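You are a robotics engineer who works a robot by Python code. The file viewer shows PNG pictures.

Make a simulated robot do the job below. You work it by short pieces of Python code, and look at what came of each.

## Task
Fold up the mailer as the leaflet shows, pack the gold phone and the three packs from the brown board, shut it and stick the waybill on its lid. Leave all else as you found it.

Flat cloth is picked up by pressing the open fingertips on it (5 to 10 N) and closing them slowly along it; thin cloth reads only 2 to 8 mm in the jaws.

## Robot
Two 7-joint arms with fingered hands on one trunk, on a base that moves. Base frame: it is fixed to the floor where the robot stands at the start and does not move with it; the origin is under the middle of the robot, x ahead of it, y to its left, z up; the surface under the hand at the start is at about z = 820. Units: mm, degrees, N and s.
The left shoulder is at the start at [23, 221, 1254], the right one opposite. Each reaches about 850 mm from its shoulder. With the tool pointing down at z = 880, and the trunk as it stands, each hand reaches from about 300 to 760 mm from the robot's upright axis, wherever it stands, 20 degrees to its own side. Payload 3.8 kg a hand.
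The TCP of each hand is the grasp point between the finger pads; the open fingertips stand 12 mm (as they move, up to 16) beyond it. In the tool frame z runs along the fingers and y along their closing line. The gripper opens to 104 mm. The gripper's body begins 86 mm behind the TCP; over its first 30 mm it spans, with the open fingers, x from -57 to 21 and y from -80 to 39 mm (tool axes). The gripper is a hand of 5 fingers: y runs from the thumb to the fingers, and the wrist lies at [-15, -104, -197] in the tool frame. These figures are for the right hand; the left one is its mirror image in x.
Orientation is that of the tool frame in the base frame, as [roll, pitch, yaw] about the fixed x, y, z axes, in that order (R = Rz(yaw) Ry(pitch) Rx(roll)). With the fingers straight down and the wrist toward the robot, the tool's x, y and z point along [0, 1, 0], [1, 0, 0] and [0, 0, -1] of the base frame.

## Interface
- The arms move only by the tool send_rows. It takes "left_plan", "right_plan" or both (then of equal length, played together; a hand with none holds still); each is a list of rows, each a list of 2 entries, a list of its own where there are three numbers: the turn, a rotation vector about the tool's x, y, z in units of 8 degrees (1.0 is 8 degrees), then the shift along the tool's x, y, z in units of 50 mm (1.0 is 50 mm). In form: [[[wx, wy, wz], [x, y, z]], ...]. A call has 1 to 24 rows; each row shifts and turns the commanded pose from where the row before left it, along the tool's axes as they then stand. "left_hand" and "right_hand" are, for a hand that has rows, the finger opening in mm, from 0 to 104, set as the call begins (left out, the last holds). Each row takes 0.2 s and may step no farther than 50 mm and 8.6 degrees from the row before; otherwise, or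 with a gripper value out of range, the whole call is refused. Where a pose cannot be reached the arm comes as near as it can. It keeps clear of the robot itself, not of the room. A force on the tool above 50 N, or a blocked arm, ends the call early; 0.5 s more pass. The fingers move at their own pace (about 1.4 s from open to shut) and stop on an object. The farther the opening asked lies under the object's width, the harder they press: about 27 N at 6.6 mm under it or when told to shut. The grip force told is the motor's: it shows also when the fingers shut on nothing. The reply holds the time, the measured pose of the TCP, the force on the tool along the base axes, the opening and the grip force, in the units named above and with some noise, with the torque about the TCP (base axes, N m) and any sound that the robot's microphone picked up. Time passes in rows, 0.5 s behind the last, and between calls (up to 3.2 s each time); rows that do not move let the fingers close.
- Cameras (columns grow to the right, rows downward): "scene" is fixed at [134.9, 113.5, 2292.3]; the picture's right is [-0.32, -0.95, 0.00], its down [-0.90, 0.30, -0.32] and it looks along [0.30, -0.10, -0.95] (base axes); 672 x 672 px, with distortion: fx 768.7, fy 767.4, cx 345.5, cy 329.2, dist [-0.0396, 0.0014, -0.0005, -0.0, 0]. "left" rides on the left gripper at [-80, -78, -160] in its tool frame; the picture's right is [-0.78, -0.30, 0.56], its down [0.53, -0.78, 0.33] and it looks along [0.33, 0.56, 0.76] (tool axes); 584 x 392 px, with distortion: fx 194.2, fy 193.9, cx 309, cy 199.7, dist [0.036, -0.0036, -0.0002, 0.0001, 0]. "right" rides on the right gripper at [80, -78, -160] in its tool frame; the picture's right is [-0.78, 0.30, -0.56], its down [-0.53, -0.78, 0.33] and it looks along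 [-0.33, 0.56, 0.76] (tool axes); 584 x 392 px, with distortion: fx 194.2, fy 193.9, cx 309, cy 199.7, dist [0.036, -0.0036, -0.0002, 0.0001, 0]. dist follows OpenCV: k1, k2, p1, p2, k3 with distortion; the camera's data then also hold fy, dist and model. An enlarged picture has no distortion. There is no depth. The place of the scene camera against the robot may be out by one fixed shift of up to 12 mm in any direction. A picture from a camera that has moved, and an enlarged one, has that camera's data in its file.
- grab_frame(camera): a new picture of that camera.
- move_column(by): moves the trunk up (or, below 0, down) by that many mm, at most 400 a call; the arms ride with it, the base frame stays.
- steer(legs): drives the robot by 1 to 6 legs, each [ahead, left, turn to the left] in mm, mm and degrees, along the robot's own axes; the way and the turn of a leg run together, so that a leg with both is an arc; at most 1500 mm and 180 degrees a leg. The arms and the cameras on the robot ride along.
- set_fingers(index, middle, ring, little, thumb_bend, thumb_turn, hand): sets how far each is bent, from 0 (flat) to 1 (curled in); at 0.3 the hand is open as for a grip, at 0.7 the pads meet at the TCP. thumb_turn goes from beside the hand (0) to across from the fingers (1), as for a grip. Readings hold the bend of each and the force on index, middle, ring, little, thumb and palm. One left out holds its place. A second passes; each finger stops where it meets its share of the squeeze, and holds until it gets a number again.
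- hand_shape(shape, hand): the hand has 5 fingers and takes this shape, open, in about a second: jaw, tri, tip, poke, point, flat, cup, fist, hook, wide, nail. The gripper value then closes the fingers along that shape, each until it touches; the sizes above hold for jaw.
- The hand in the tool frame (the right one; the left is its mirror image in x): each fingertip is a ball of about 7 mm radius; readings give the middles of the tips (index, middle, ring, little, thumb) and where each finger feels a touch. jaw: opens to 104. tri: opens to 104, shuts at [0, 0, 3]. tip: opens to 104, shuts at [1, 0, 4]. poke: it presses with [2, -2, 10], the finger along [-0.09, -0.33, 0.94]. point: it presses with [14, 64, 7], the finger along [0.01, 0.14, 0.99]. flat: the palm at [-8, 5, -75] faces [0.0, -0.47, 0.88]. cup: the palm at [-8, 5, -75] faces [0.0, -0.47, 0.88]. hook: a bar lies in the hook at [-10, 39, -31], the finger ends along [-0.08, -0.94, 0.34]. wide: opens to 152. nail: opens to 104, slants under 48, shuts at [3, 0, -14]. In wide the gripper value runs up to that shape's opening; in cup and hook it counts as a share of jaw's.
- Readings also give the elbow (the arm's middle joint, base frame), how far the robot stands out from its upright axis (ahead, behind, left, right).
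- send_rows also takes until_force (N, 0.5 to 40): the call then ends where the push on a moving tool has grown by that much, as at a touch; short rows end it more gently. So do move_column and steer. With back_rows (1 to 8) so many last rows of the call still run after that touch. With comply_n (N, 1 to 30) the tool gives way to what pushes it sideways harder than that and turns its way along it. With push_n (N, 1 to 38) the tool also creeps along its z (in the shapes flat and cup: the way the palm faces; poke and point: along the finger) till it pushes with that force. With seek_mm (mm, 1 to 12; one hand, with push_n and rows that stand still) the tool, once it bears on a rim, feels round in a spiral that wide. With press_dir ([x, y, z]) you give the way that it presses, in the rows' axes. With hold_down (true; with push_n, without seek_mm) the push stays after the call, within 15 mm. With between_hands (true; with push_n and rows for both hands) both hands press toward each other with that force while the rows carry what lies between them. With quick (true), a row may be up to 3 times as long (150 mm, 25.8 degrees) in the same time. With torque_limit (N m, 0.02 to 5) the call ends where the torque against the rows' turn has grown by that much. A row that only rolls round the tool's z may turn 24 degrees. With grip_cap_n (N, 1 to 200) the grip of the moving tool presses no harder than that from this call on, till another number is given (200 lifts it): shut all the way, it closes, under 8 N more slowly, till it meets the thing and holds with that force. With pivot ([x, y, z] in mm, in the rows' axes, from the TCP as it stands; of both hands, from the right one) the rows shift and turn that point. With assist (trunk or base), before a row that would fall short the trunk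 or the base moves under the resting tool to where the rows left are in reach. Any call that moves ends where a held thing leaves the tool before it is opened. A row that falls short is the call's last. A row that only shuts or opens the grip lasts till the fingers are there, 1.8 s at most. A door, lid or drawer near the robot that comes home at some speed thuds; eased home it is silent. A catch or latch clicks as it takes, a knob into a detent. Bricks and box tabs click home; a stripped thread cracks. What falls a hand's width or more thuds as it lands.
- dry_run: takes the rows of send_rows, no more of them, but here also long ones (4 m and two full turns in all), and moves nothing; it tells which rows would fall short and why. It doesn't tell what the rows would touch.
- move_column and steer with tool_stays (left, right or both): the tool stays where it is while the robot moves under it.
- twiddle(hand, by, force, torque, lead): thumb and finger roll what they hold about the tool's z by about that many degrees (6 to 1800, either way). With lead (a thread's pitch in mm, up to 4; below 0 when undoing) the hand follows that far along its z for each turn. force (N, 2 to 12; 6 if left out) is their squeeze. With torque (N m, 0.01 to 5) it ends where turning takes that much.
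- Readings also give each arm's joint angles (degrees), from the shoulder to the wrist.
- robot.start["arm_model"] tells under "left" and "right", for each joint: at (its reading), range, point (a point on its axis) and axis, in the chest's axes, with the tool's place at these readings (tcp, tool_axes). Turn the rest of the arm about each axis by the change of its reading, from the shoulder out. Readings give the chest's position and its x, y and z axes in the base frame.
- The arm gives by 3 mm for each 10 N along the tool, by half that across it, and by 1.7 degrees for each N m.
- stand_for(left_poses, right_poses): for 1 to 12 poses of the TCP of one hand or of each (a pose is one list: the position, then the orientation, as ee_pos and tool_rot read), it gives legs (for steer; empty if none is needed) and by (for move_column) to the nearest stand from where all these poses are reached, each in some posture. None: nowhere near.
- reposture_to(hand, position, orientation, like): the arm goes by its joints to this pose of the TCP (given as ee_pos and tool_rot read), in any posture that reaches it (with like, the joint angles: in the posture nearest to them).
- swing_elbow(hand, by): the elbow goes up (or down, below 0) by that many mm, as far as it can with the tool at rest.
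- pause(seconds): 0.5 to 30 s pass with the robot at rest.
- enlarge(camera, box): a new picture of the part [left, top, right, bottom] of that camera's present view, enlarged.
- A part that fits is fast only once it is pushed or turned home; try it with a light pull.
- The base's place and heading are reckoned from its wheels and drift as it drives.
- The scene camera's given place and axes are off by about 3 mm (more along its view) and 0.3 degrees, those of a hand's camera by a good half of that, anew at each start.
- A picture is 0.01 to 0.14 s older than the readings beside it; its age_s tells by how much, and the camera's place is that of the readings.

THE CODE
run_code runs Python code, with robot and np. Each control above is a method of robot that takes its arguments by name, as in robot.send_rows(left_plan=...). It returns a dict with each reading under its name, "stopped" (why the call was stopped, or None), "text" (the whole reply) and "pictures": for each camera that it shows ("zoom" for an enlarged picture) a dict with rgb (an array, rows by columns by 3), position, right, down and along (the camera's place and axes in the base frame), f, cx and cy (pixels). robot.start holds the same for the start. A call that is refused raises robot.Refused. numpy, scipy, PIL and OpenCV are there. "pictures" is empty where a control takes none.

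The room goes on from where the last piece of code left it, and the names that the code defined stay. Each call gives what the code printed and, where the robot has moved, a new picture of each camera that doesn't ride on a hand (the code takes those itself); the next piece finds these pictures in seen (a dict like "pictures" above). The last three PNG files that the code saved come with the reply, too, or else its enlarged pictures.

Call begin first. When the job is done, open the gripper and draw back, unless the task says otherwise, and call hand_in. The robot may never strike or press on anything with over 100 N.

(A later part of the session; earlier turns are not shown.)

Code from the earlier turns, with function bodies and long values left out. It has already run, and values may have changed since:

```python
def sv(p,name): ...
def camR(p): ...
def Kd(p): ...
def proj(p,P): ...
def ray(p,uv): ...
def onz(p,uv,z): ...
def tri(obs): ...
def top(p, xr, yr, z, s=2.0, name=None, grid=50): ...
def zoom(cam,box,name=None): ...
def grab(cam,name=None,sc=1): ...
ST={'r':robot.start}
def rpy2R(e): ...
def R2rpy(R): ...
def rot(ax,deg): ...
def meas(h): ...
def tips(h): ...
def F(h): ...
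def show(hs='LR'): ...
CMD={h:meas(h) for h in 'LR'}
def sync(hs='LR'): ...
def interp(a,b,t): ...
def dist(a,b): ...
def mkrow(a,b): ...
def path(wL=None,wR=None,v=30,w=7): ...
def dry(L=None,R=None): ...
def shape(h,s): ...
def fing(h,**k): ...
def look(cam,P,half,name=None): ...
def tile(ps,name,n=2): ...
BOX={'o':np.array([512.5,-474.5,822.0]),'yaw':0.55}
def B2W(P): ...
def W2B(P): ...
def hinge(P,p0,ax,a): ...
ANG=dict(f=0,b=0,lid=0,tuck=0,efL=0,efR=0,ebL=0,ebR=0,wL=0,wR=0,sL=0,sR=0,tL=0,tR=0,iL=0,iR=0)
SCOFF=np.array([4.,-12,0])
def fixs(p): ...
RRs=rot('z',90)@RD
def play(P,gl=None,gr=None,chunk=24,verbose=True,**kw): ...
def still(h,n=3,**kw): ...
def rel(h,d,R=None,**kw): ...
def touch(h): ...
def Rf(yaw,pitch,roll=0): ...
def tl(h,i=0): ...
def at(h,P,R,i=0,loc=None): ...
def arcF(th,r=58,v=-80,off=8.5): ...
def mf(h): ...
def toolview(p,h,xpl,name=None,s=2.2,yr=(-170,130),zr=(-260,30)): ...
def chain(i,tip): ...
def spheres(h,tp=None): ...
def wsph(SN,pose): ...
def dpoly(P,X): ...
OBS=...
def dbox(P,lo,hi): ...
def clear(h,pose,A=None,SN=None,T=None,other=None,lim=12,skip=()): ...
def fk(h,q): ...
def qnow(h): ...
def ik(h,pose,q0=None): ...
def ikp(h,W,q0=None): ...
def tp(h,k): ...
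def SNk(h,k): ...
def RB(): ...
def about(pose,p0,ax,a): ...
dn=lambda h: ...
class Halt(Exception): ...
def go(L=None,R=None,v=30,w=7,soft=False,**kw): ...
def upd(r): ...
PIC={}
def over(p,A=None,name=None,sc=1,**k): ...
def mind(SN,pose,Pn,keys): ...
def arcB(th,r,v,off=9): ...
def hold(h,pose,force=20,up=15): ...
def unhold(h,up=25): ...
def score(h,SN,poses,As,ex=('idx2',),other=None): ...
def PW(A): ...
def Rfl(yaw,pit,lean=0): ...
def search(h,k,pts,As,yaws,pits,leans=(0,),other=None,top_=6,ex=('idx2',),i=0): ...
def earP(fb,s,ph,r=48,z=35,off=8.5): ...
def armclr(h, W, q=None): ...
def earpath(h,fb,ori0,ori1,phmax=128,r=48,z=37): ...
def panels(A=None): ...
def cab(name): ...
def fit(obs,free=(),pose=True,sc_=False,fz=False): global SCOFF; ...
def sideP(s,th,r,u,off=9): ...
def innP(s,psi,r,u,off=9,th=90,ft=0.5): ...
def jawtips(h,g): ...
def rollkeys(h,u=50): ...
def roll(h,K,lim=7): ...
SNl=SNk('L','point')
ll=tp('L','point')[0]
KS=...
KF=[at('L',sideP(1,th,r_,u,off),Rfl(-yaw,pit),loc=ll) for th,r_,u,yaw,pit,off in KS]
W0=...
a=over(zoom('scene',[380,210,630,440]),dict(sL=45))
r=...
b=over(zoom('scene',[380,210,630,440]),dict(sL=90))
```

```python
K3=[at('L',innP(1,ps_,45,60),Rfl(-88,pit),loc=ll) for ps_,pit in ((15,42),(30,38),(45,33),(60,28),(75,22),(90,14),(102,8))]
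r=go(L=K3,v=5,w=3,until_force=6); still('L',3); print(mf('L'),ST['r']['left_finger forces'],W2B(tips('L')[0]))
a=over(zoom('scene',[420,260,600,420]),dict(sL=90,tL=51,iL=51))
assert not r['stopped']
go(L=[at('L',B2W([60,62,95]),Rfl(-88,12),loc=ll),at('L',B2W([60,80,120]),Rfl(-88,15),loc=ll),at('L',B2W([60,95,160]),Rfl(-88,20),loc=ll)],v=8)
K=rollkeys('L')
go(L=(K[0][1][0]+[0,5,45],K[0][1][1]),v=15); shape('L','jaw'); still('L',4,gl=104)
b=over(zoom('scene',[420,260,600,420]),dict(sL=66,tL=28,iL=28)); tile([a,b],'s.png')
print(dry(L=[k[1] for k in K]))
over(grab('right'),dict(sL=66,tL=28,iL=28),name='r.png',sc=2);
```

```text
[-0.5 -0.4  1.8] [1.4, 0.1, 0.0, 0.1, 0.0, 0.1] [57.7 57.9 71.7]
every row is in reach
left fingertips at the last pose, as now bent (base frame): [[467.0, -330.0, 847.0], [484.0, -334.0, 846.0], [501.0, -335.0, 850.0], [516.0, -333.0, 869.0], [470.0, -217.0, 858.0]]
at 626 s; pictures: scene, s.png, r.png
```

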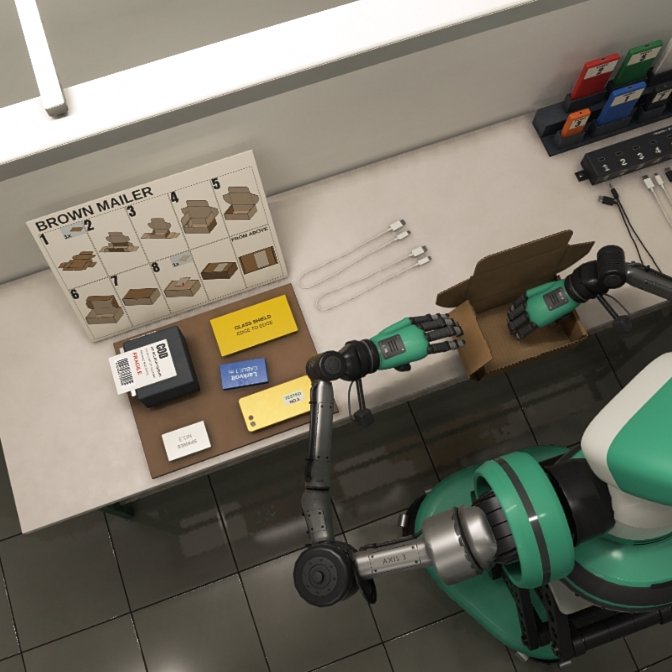

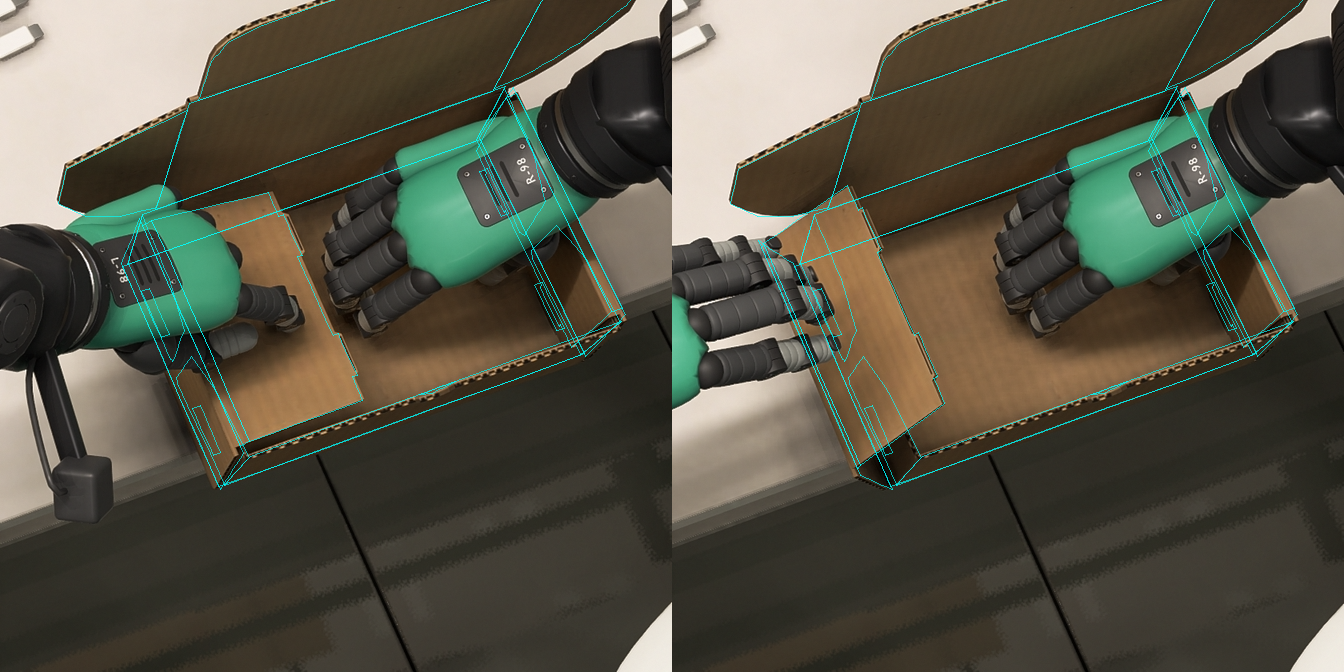

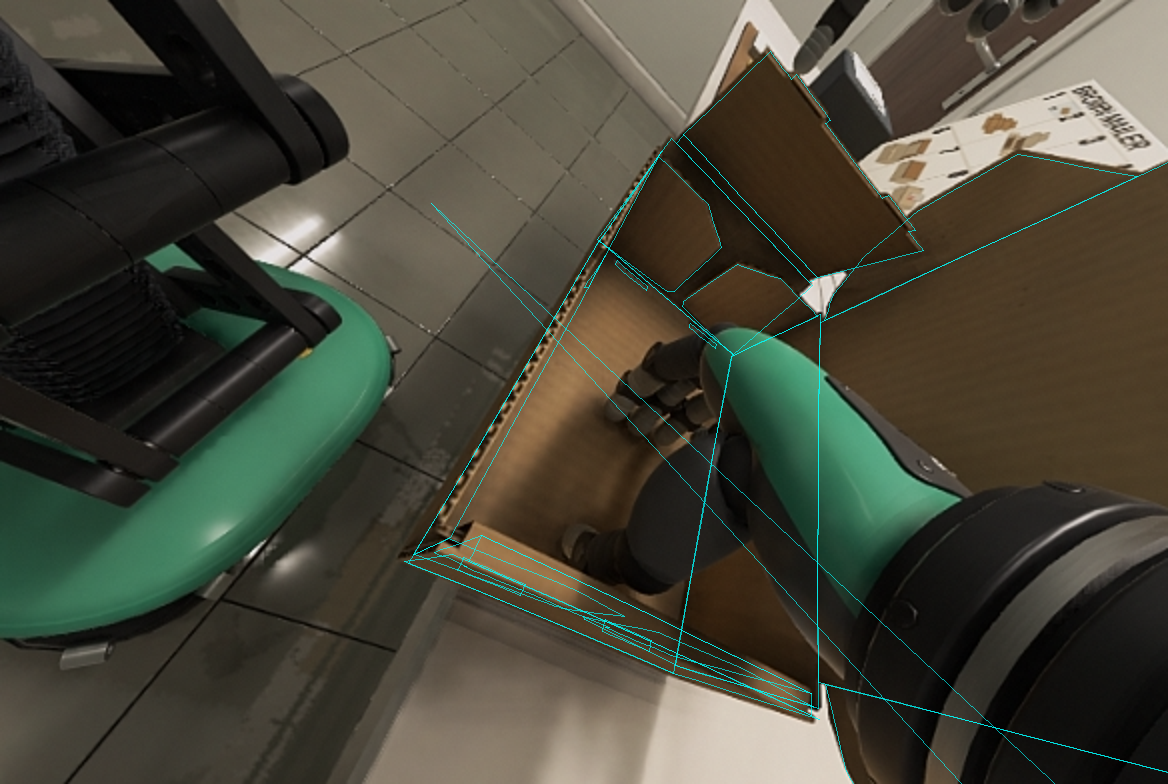

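```python
go(L=[K[0][1],K[1][1]],v=10)
ok=roll('L',K[2:12],lim=8)
assert ok
a=look('right',B2W([66,90,25]),70)
Rq=Rfl(-90,0)
go(L=(B2W([52,97,35]),Rq),v=3,gl=34,soft=True); still('L',2,gl=34)
go(L=(B2W([52,97,22]),Rq),v=3,until_force=9,soft=True); show('L'); print(W2B(tips('L')))
r=still('L',8,gl=0,comply_n=3); show(); print(W2B(tips('L')))
b=look('right',B2W([66,90,25]),70); tile([a,b],'a.png')
```

```text
45 F [-0.1  0.1  0.6] ff [0.0, 0.4, 0.0, 0.1, 0.0, 0.1] gap 103.1 [ 79.6 115.4 180.5  52.6]
65 F [-0.3  0.2  0.5] ff [0.1, 0.6, 0.0, 0.0, 0.0, 0.1] gap 101.6 [ 66.5 103.5 170.6  45.8]
80 F [0.1 0.2 0.9] ff [0.1, 0.5, 0.0, 0.1, 0.1, 0.0] gap 79.9 [ 60.6  91.9 147.5  54.5]
92 F [-0.1  0.6  0.9] ff [0.1, 0.9, 0.0, 0.0, 0.0, 0.1] gap 55.4 [ 57.4  81.  123.   56.8]
104 F [0.  1.  0.5] ff [0.0, 1.3, 0.0, 0.0, 0.0, 0.1] gap 50.2 [ 56.2  72.2 118.7  54.1]
116 F [ 0.  -0.2  1.1] ff [0.0, 1.3, 0.0, 0.0, 0.0, 0.1] gap 45.2 [ 58.4  63.2 118.8  52.2]
128 F [0.2 0.4 1.2] ff [0.9, 1.2, 0.3, 0.0, 3.6, 0.1] gap 40.4 [ 62.4  53.5 117.   48.2]
  >> stopped in row 1 (left hand): the held thing left the tool; the commanded pose is now the measured one
140 F [ 1.2 -1.1  2.1] ff [1.3, 1.1, 0.3, 0.0, 3.6, 0.1] gap 38.4 [ 65.6  45.3 115.8  42.9]
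152 F [-0.6 -0.4  1.7] ff [1.4, 0.8, 0.4, 0.0, 3.6, 0.0] gap 27.1 [ 75.6  39.  115.4  40.4]
  >> stopped in row 2 (left hand): the held thing left the tool; the commanded pose is now the measured one
163 F [0.2 1.1 0.9] ff [0.5, 0.5, 0.4, 0.0, 2.0, 0.1] gap 22.7 [ 81.3  30.5 117.2  32.9]
L p [ 474.8 -282.3  842.8] rpy [179.8   0.1   1.7] F [-0.7 -0.1  0.9] gap 32.9 ff [0.2, 0.7, 0.0, 0.0, 0.0, 0.1] q [42, 52, -43, 122, 83, -73, -36]
[[ 45.1  71.3  16.5]
 [ 62.7  71.1  16.5]
 [ 78.4  72.7  21. ]
 [ 94.8  73.2  33. ]
 [ 51.8 117.8  17.3]]
  >> heard: click, click
L p [ 474.5 -274.9  841.8] rpy [180.   -0.1   1.9] F [1.5 5.2 0. ] gap 14.8 ff [9.6, 4.4, 0.6, 0.3, 19.9, 0.0] q [42, 53, -43, 122, 84, -72, -37]
R p [ 488.3 -417.9  834.5] rpy [ 179.6   -0.1 -178.1] F [-0.3 -1.5 19.2] gap 57.0 ff [13.2, 0.3, 0.0, 0.0, 5.0, 0.0] q [48, 42, -49, 116, 79, -75, -36]
[[ 44.9  91.5  16.8]
 [ 62.6  90.5  17.4]
 [ 78.9  89.4  20.1]
 [ 94.1  89.4  31.5]
 [ 50.8 110.   19.4]]
at 657 s; pictures: scene, a.png
```

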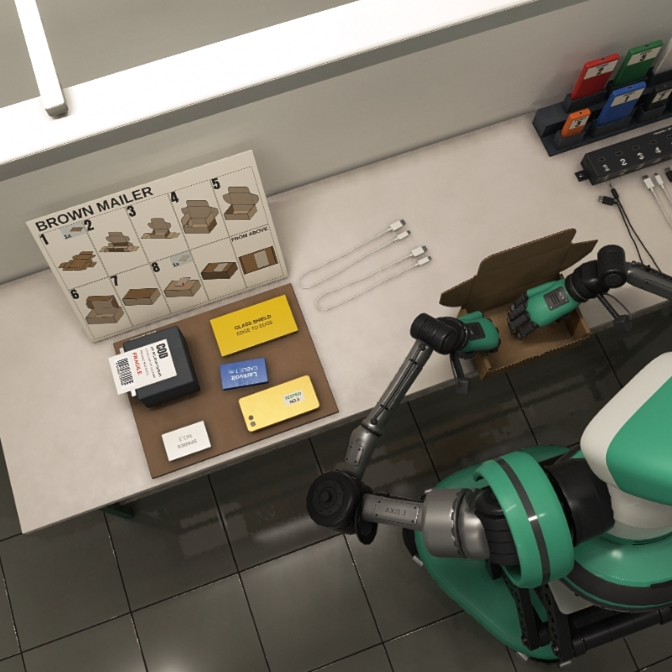

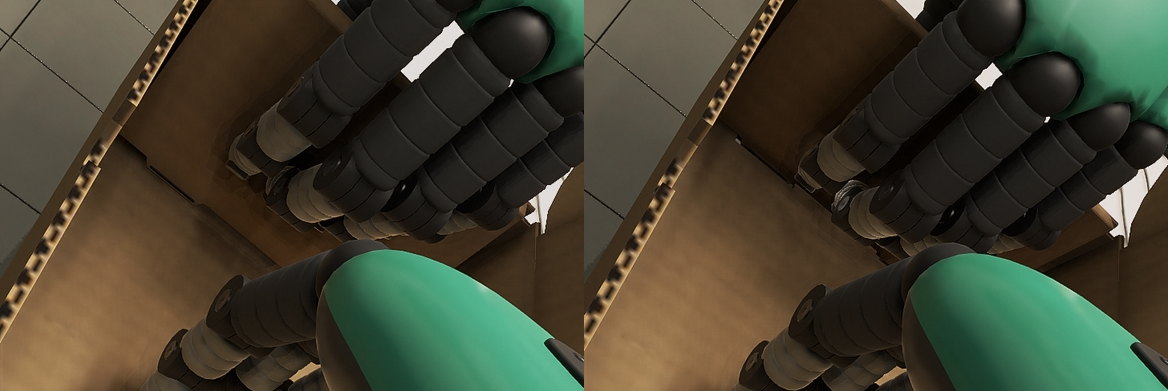

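```python
ANG.update(sL=90,tL=90,iL=90,efL=90,ebL=90,efR=90,ebR=90)
still('L',4,gl=36); rel('L',[0,0,85],v=10)
unhold('R',20); rel('R',[0,0,80],v=15)
go(L=(B2W([50,200,120]),Rfl(-90,0)),R=(B2W([50,-170,120]),Rfl(90,0)),v=20)
over(zoom('scene',[420,210,620,410]),name='s.png',sc=1.5); over(grab('right'),name='r.png',sc=2); 
a=look('right',B2W([66,100,20]),65); b=look('left',B2W([66,-100,20]),65); tile([a,b],'a.png')
```

```text
>> heard: click, click
at 668 s; pictures: scene, s.png, r.png, a.png
```

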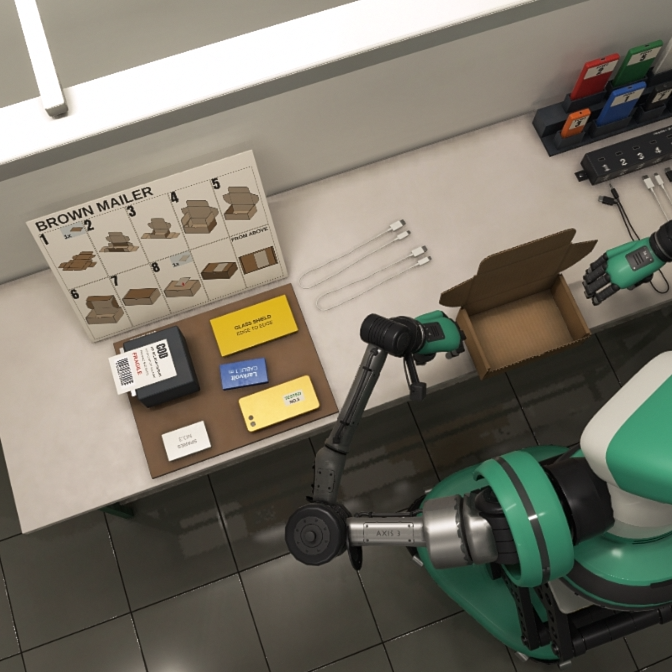

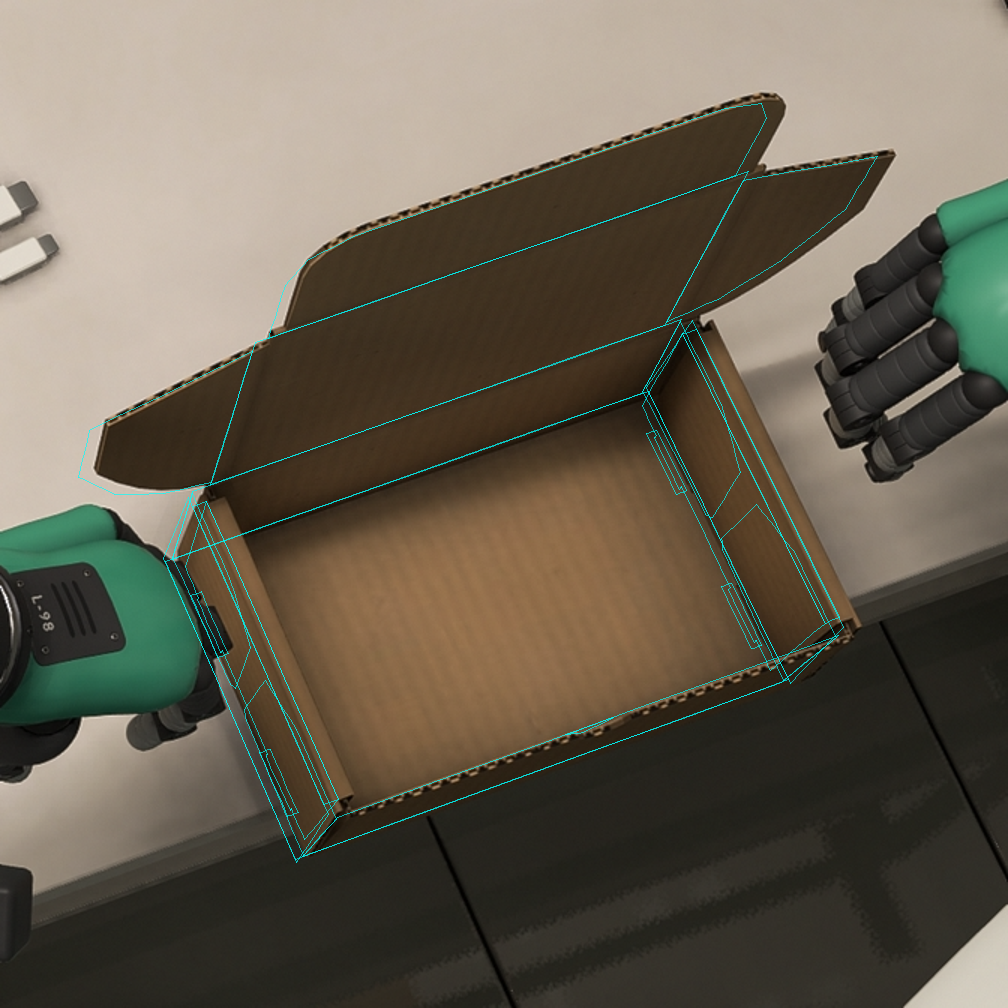

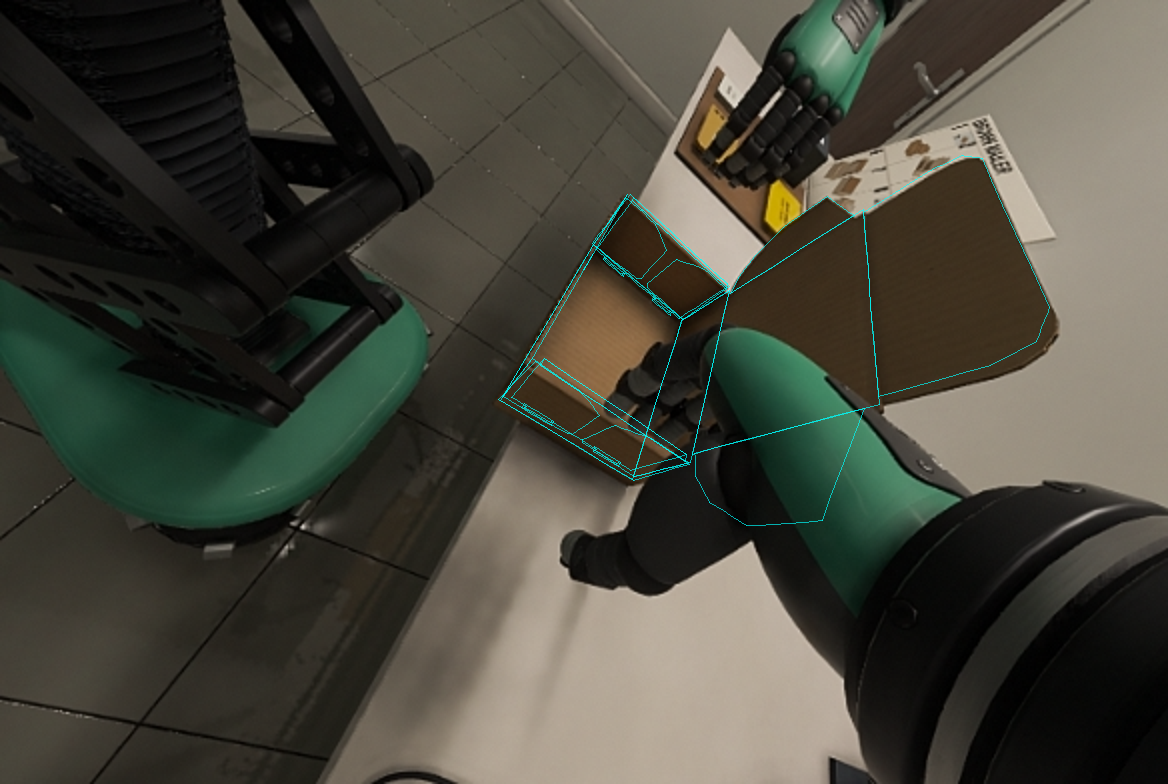

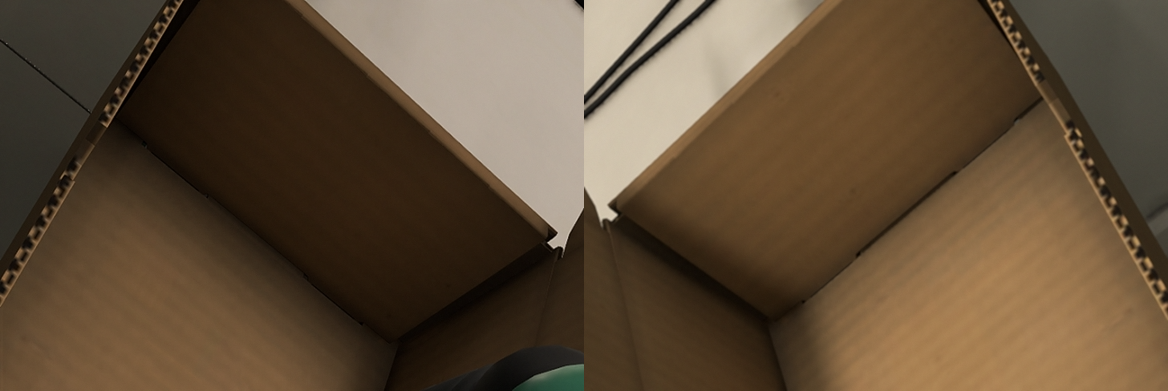

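```python
fit({'s':[('wL',4,107,421),('wR',4,893,152),('lid',1,269,332),('lid',2,763,166),('sR',1,861,626),('sR',2,711,322),('sL',0,308,858),('kn',0,590,728),('kn',1,631,714),('f',1,346,814),('f',2,852,637)],
     'r':[('wL',4,827,198),('lid',2,882,413),('sR',1,498,400)]},free=('b','f'))
W=[(np.array([520,20,980.]),Rf(-30,0)),(np.array([540,200,960.]),Rf(0,0))]
print(dry(L=W))
go(L=W,v=25)
pl1=grab('left','l.png',2)
zb=zoom('scene',[190,285,340,435],'b.png')
top(fixs(zoom('scene',[95,265,345,515])),(420,760),(-10,440),828,s=2.5,name='t.png',grid=20);
```

```text
o [ 424.4 -384.9  822.5] yaw 1.50 SCOFF [  3. -13.   0.] {'b': 86.2, 'f': 87.7} res [ 0.8  0.3  1.   0.4  0.9  0.7  1.7  3.8  0.9  2.1  1.1  2.9  1.1 27.5]
every row is in reach
left fingertips at the last pose, as now bent (base frame): [[565.0, 190.0, 956.0], [566.0, 207.0, 956.0], [567.0, 224.0, 960.0], [568.0, 239.0, 972.0], [515.0, 196.0, 957.0]]
at 671 s; pictures: scene, l.png, b.png, t.png
```

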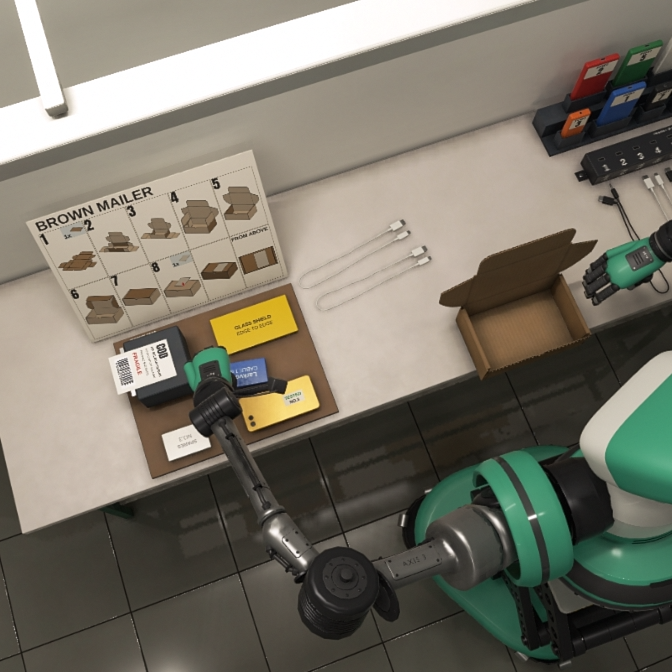

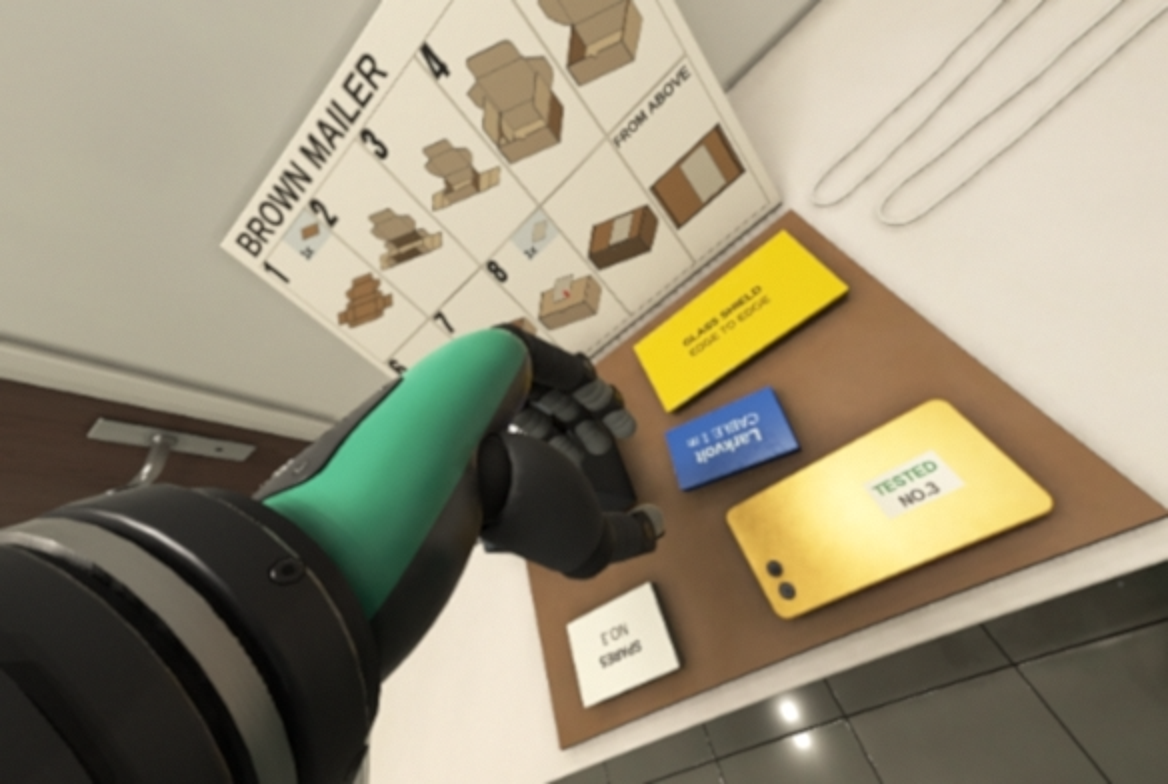

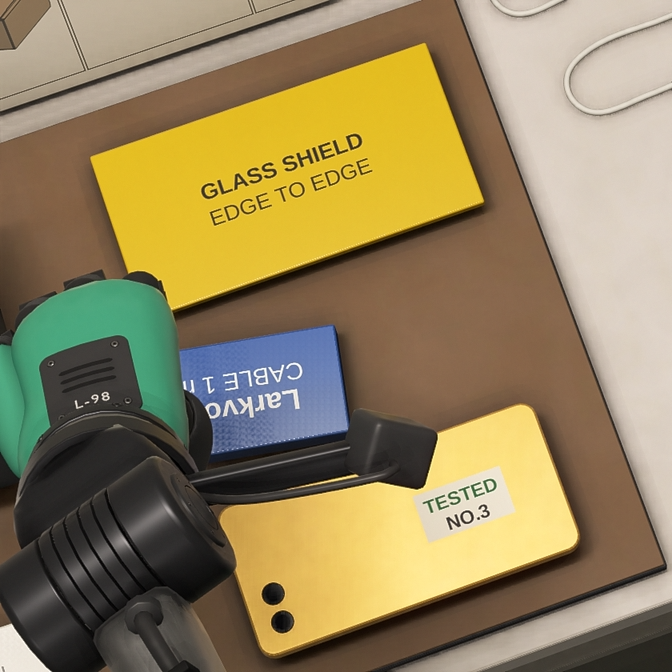

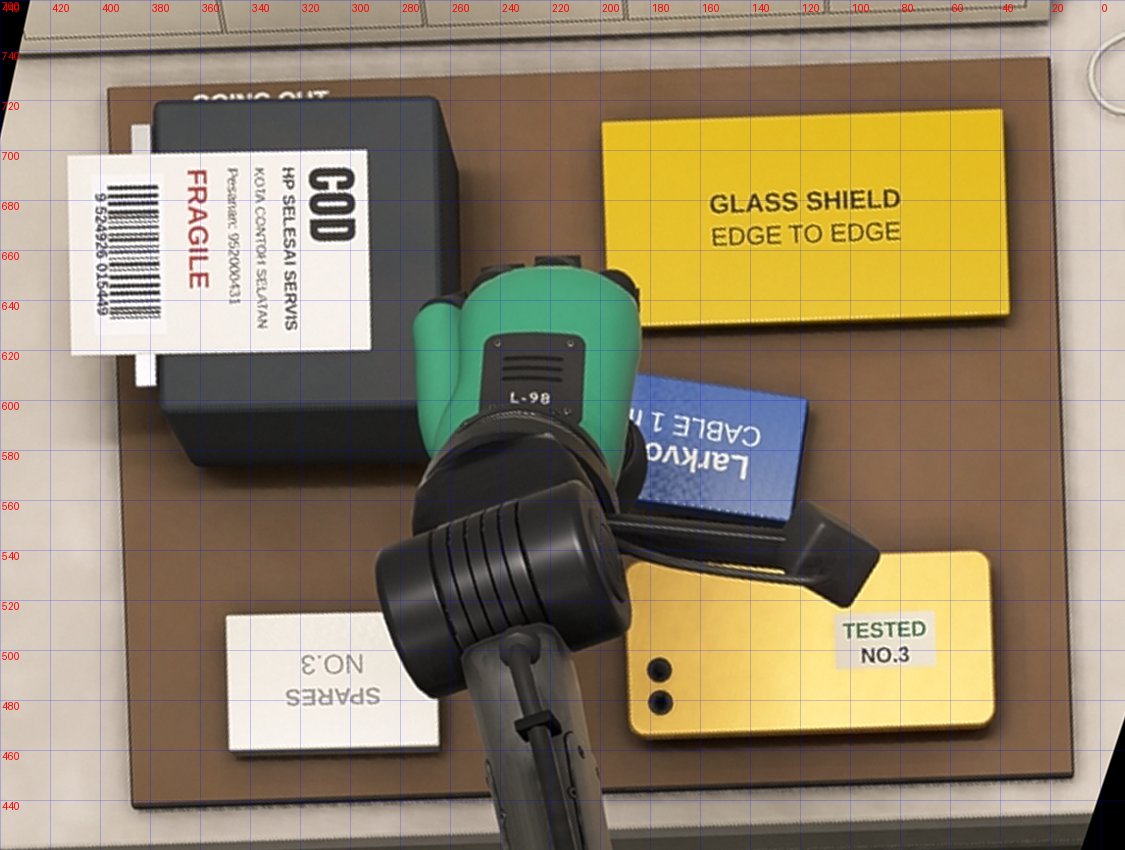

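```python
W=[(np.array([470,170,950.]),Rf(0,20)),(np.array([400,230,890.]),Rf(-10,40))]
print(dry(L=W)); go(L=W,v=25)
pz=look('left',[570,150,830],130); over(pz,name='l.png',sc=2.2,only=[])
zb=zoom('scene',[150,280,340,470]); over(zb,name='b.png',sc=1.6,only=[]);
```

```text
every row is in reach
left fingertips at the last pose, as now bent (base frame): [[421.0, 217.0, 903.0], [424.0, 233.0, 904.0], [426.0, 250.0, 907.0], [422.0, 266.0, 917.0], [383.0, 229.0, 872.0]]
at 674 s; pictures: scene, l.png, b.png
```

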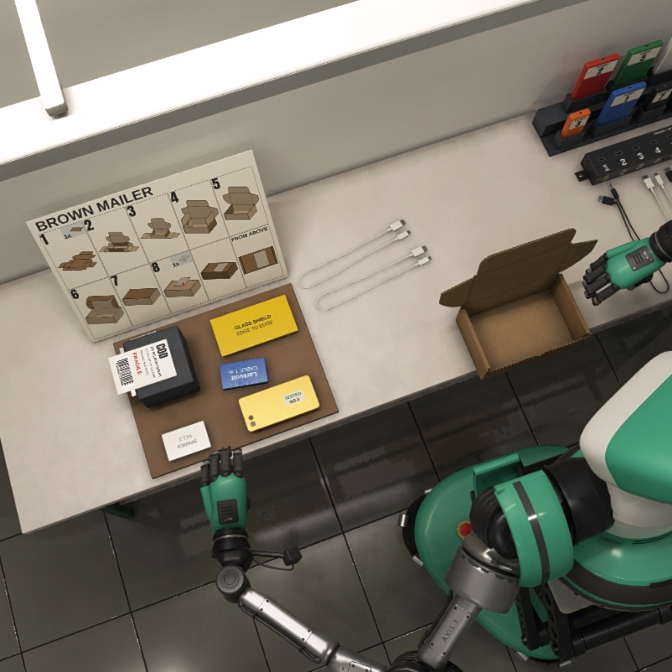

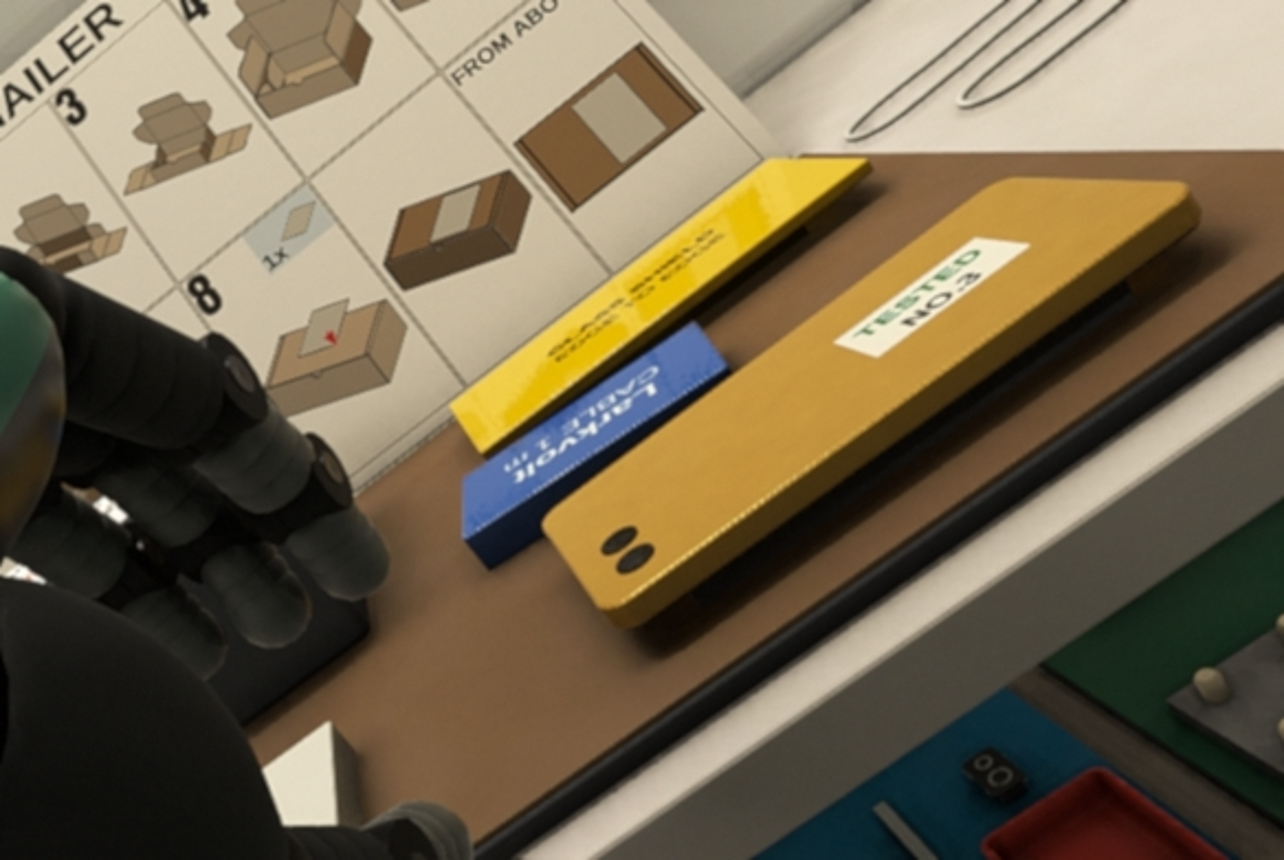

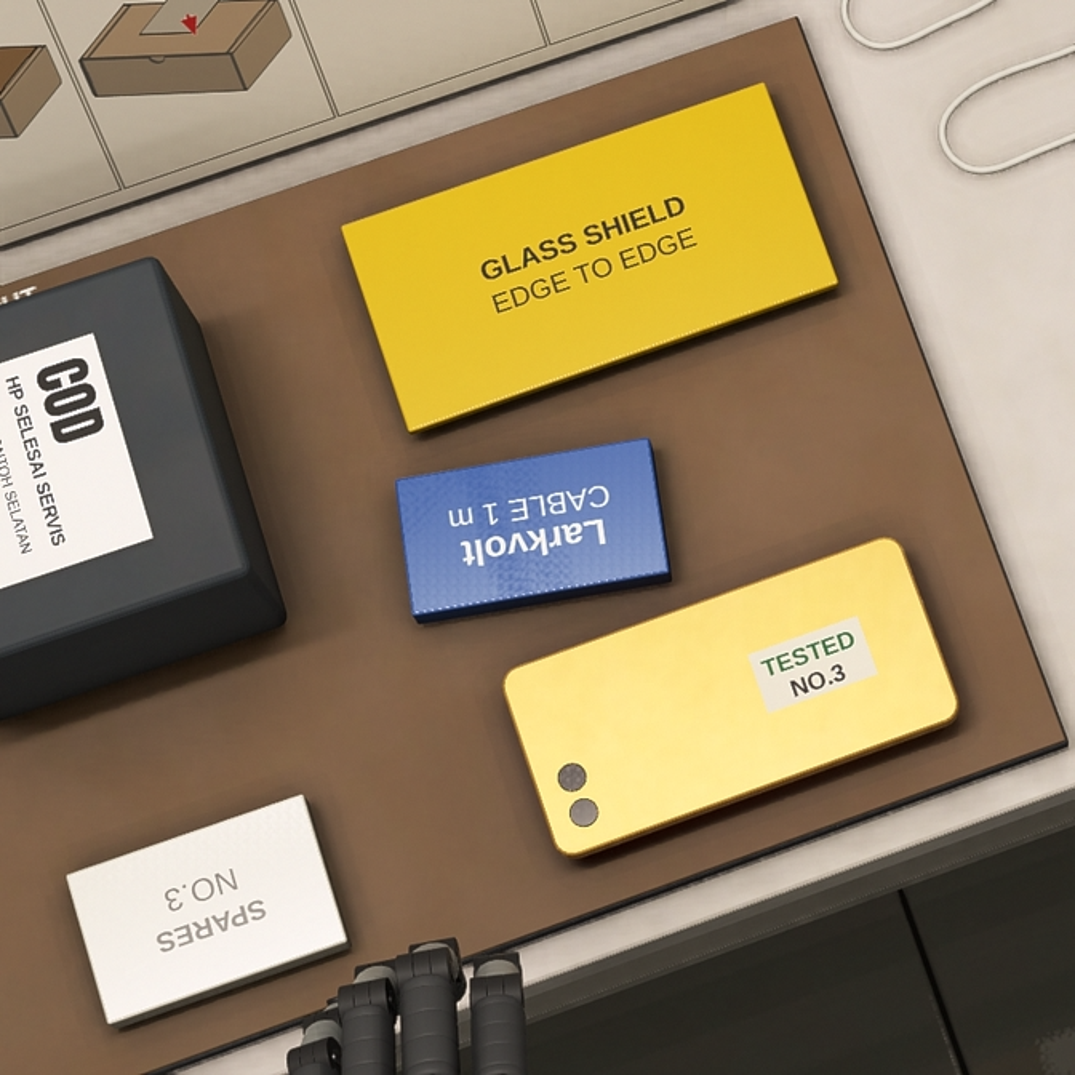

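```python
def ob(nm,u,v):
    p,sc=PIC[nm]; return (fixs(p),[[(u+.5)/sc-.5,(v+.5)/sc-.5]])
def T3(*l):
    X,e=tri([ob(*x) for x in l]); return X,np.round(e,1)
PIC['l1']=(pl1,2)
for nm,l in {'Y fl':[('b',411,430),('l',480,445),('l1',668,410)],'Y fr':[('b',836,281),('l',866,158),('l1',849,288)],'Y br':[('b',764,83),('l',766,158),('l1',784,230)],'Y bl':[('b',342,228),('l',451,403),('l1',634,346)],
  'B fl':[('b',414,614),('l',464,537),('l1',681,487)],'B br':[('b',648,438),('l',694,322),('l1',772,387)],'B bl':[('b',396,480),('l',463,482),('l1',666,432)],
  'P cam1':[('b',583,812),('l',635,558),('l1',787,591)],'P cam2':[('b',571,777),('l',619,541),('l1',774,568)],'P lab':[('b',876,672),('l',1030,244),('l1',965,484)],
  'W br':[('b',303,795),('l',330,721),('l1',650,582)],'W fl':[('b',110,1021),('l1',585,706)],'board br':[('b',795,17),('l1',791,211)]}.items():
    print(nm,*T3(*l))
def vert(X,nm,u,v):
    p,uv=ob(nm,u,v); d=ray(p,uv)[0]; o=np.array(p['position']); t=((X[:2]-o[:2])@d[:2])/(d[:2]@d[:2]); return (o+t*d)[2]
X=T3(('b',411,430),('l',480,445))[0]; print('Y',X,vert(X,'l',486,455))
X=T3(('b',414,614),('l',464,537))[0]; print('B',X,vert(X,'l',488,570))
```

```text
Y fl [624.4 196.2 844. ] [1.6 0.7 1.1]
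Y fr [630.6  38.5 841.5] [1.  0.3 0.9]
Y br [710.5  41.8 842.7] [2.  1.3 0.9]
Y bl [704.9 199.6 842.7] [1.6 0.7 1.6]
B fl [561.1 213.2 842.5] [1.9 0.9 1.4]
B br [595.3 118.3 842.5] [1.4 0.7 1. ]
B bl [609.2 206.7 841.5] [2.2 1.4 0.9]
P cam1 [474.4 176.7 845.1] [1.7 0.5 1.4]
P cam2 [487.8 177.3 844.7] [1.7 0.4 1.4]
P lab [489.9  67.2 844.4] [0.9 0.4 1.2]
W br [511.3 266.2 840.5] [2.  1.2 1.1]
W fl [456.4 344.1 848. ] [0. 0.]
board br [739.7  22.2 823.3] [1.6 1.6]
Y [624.3 195.7 843.6] 839.4820529127095
B [560.5 212.6 842.2] 829.3661540453047
at 674 s; pictures: none, as the robot has not moved
```

```python
Rq=Rfl(90,0)
still('R',3,gr=40)
gp=(B2W([52,-104,48]),Rq)
print(clear('R',gp,None,spheres('R',jawtips('R',40)),lim=15))
go(R=[(B2W([52,-104,110]),Rq),gp],v=12)
r=still('R',8,gr=0,grip_cap_n=12,comply_n=2); show('R')
p,R=CMD['R']
go(R=(p+[46,0,0.5],R),v=5); show('R')
still('R',4,gr=40); rel('R',[0,0,70],v=10)
go(R=(np.array([480,-600,950.]),Rfl(90,10)),v=20)
BOX['o']=BOX['o']+[46,0,0]
over(zoom('scene',[410,190,610,390]),name='s.png',sc=1.5); over(grab('right'),name='r.png',sc=2);
```

```text
R p [ 478.6 -489.2  870.4] rpy [-179.9   -0.1 -178.5] F [ 0.1 -0.3  0. ] gap 4.1 ff [7.3, 3.1, 0.2, 0.7, 11.1, 0.0] q [44, 54, -39, 122, 89, -78, -40]
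R p [ 524.5 -488.4  870.3] rpy [-179.9   -0.2 -178.5] F [-0.5  0.2  0.7] gap 4.1 ff [7.3, 3.1, 0.1, 0.7, 11.1, 0.0] q [50, 48, -41, 111, 89, -81, -44]
at 689 s; pictures: scene, s.png, r.png
```

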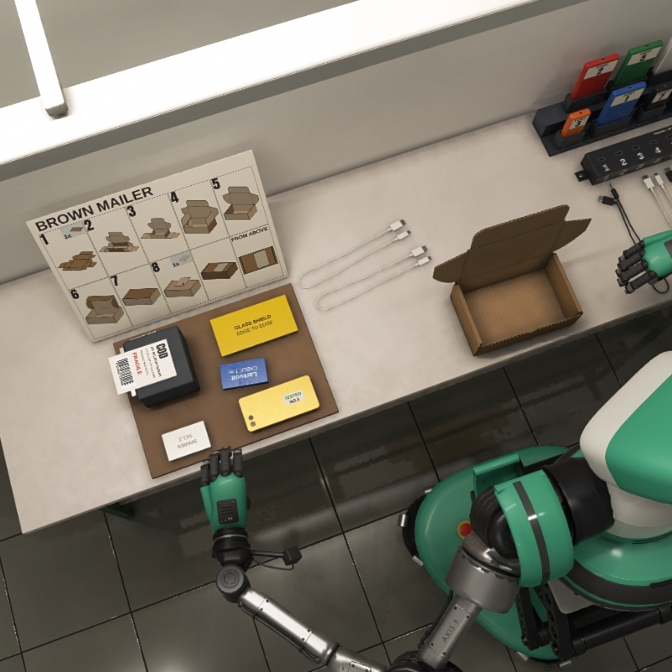

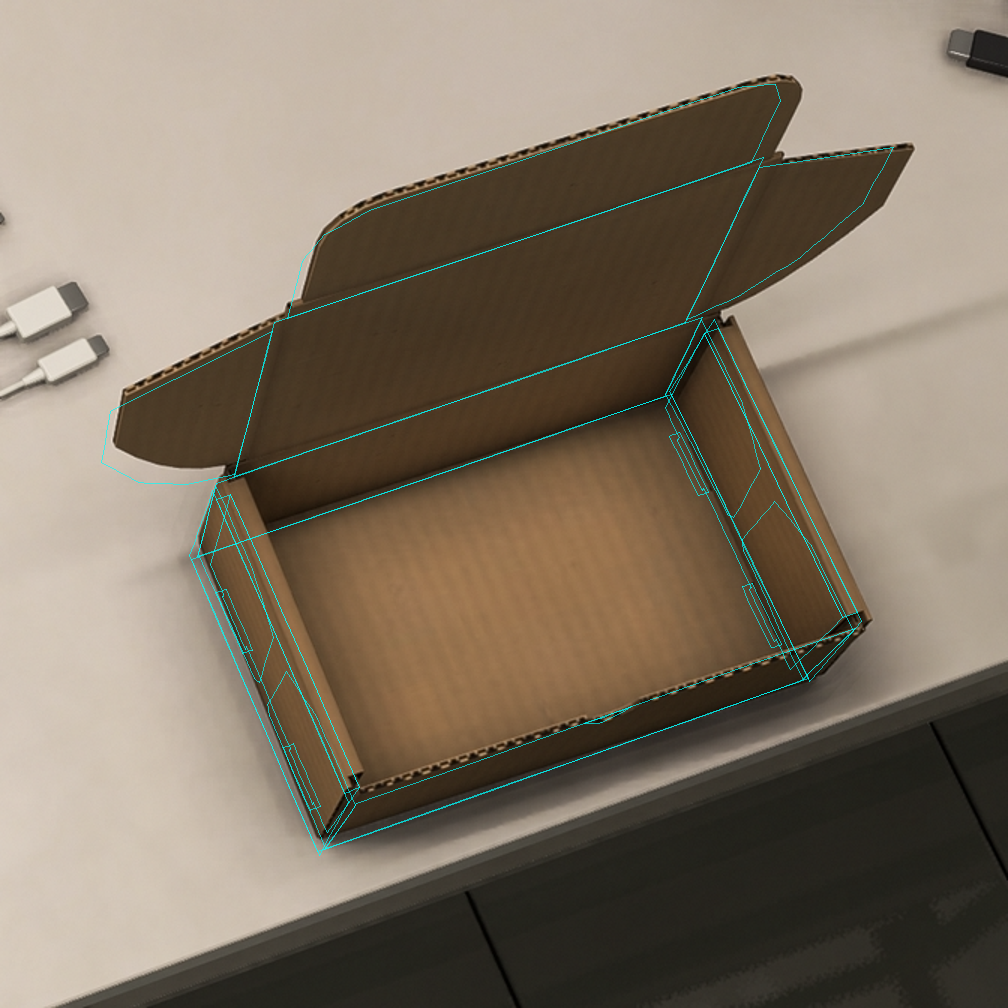

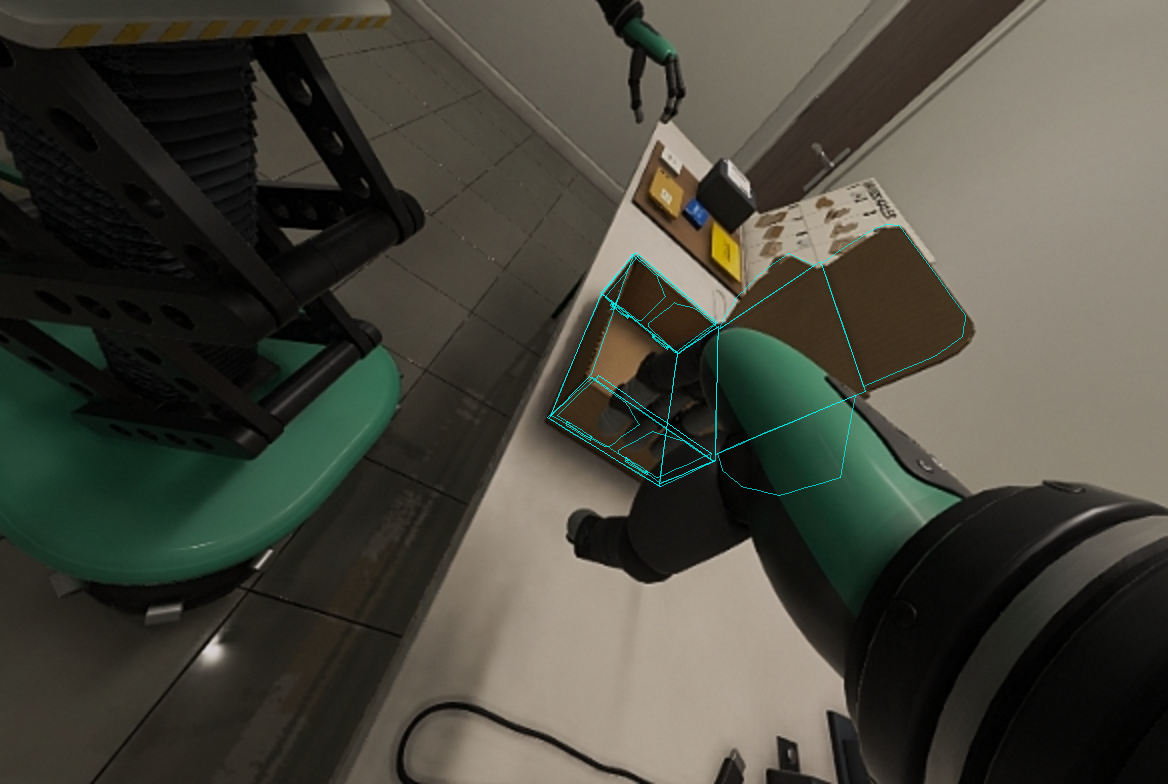

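```python
import inspect
print(BOX,ANG)
show()
```

```text
{'o': array([ 470.4, -384.9,  822.5]), 'yaw': np.float64(1.4968267326660558)} {'f': np.float64(87.72884717535348), 'b': np.float64(86.1987405143706), 'lid': np.float64(0.16303397977251954), 'tuck': 0, 'efL': 90, 'efR': 90, 'ebL': 90, 'ebR': 90, 'wL': 0, 'wR': 0, 'sL': 90, 'sR': 90, 'tL': 90, 'tR': 90, 'iL': 90, 'iR': 90}
L p [399.4 226.2 887.8] rpy [140.4   0.   79.8] F [-0.8 -0.6  0.3] gap 35.2 ff [0.0, 0.1, 0.1, 0.0, 0.1, 0.0] q [123, 140, -117, 95, 151, -48, -90]
R p [ 479.3 -599.9  949.6] rpy [ 169.9    0.  -178.7] F [-0.3  0.   0.2] gap 38.1 ff [0.1, 0.1, 0.0, 0.0, 0.1, 0.0] q [31, 73, -15, 116, 120, -80, -60]
at 689 s; pictures: none, as the robot has not moved
```

```python
fit({'s':[('wL',4,123,390),('wR',4,913,148),('lid',1,288,304),('lid',2,781,154),('sR',1,871,620),('sR',2,731,316),('sL',0,326,838),('kn',0,586,717),('kn',1,631,702),('f',1,360,790),('f',2,864,630)]},free=('b','f'))
p=zoom('scene',[410,190,610,390]); over(p,None,'s.png',1.5)
grab('scene','sc.png',1.5)
```

```text
o [ 472.9 -387.8  822.5] yaw -0.18 SCOFF [  3. -13.   0.] {'b': 86.3, 'f': 87.2} res [0.3 0.4 0.3 0.6 0.8 0.2 2.3 1.  2.3 0.4 0.6]
at 689 s; pictures: s.png, sc.png
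```

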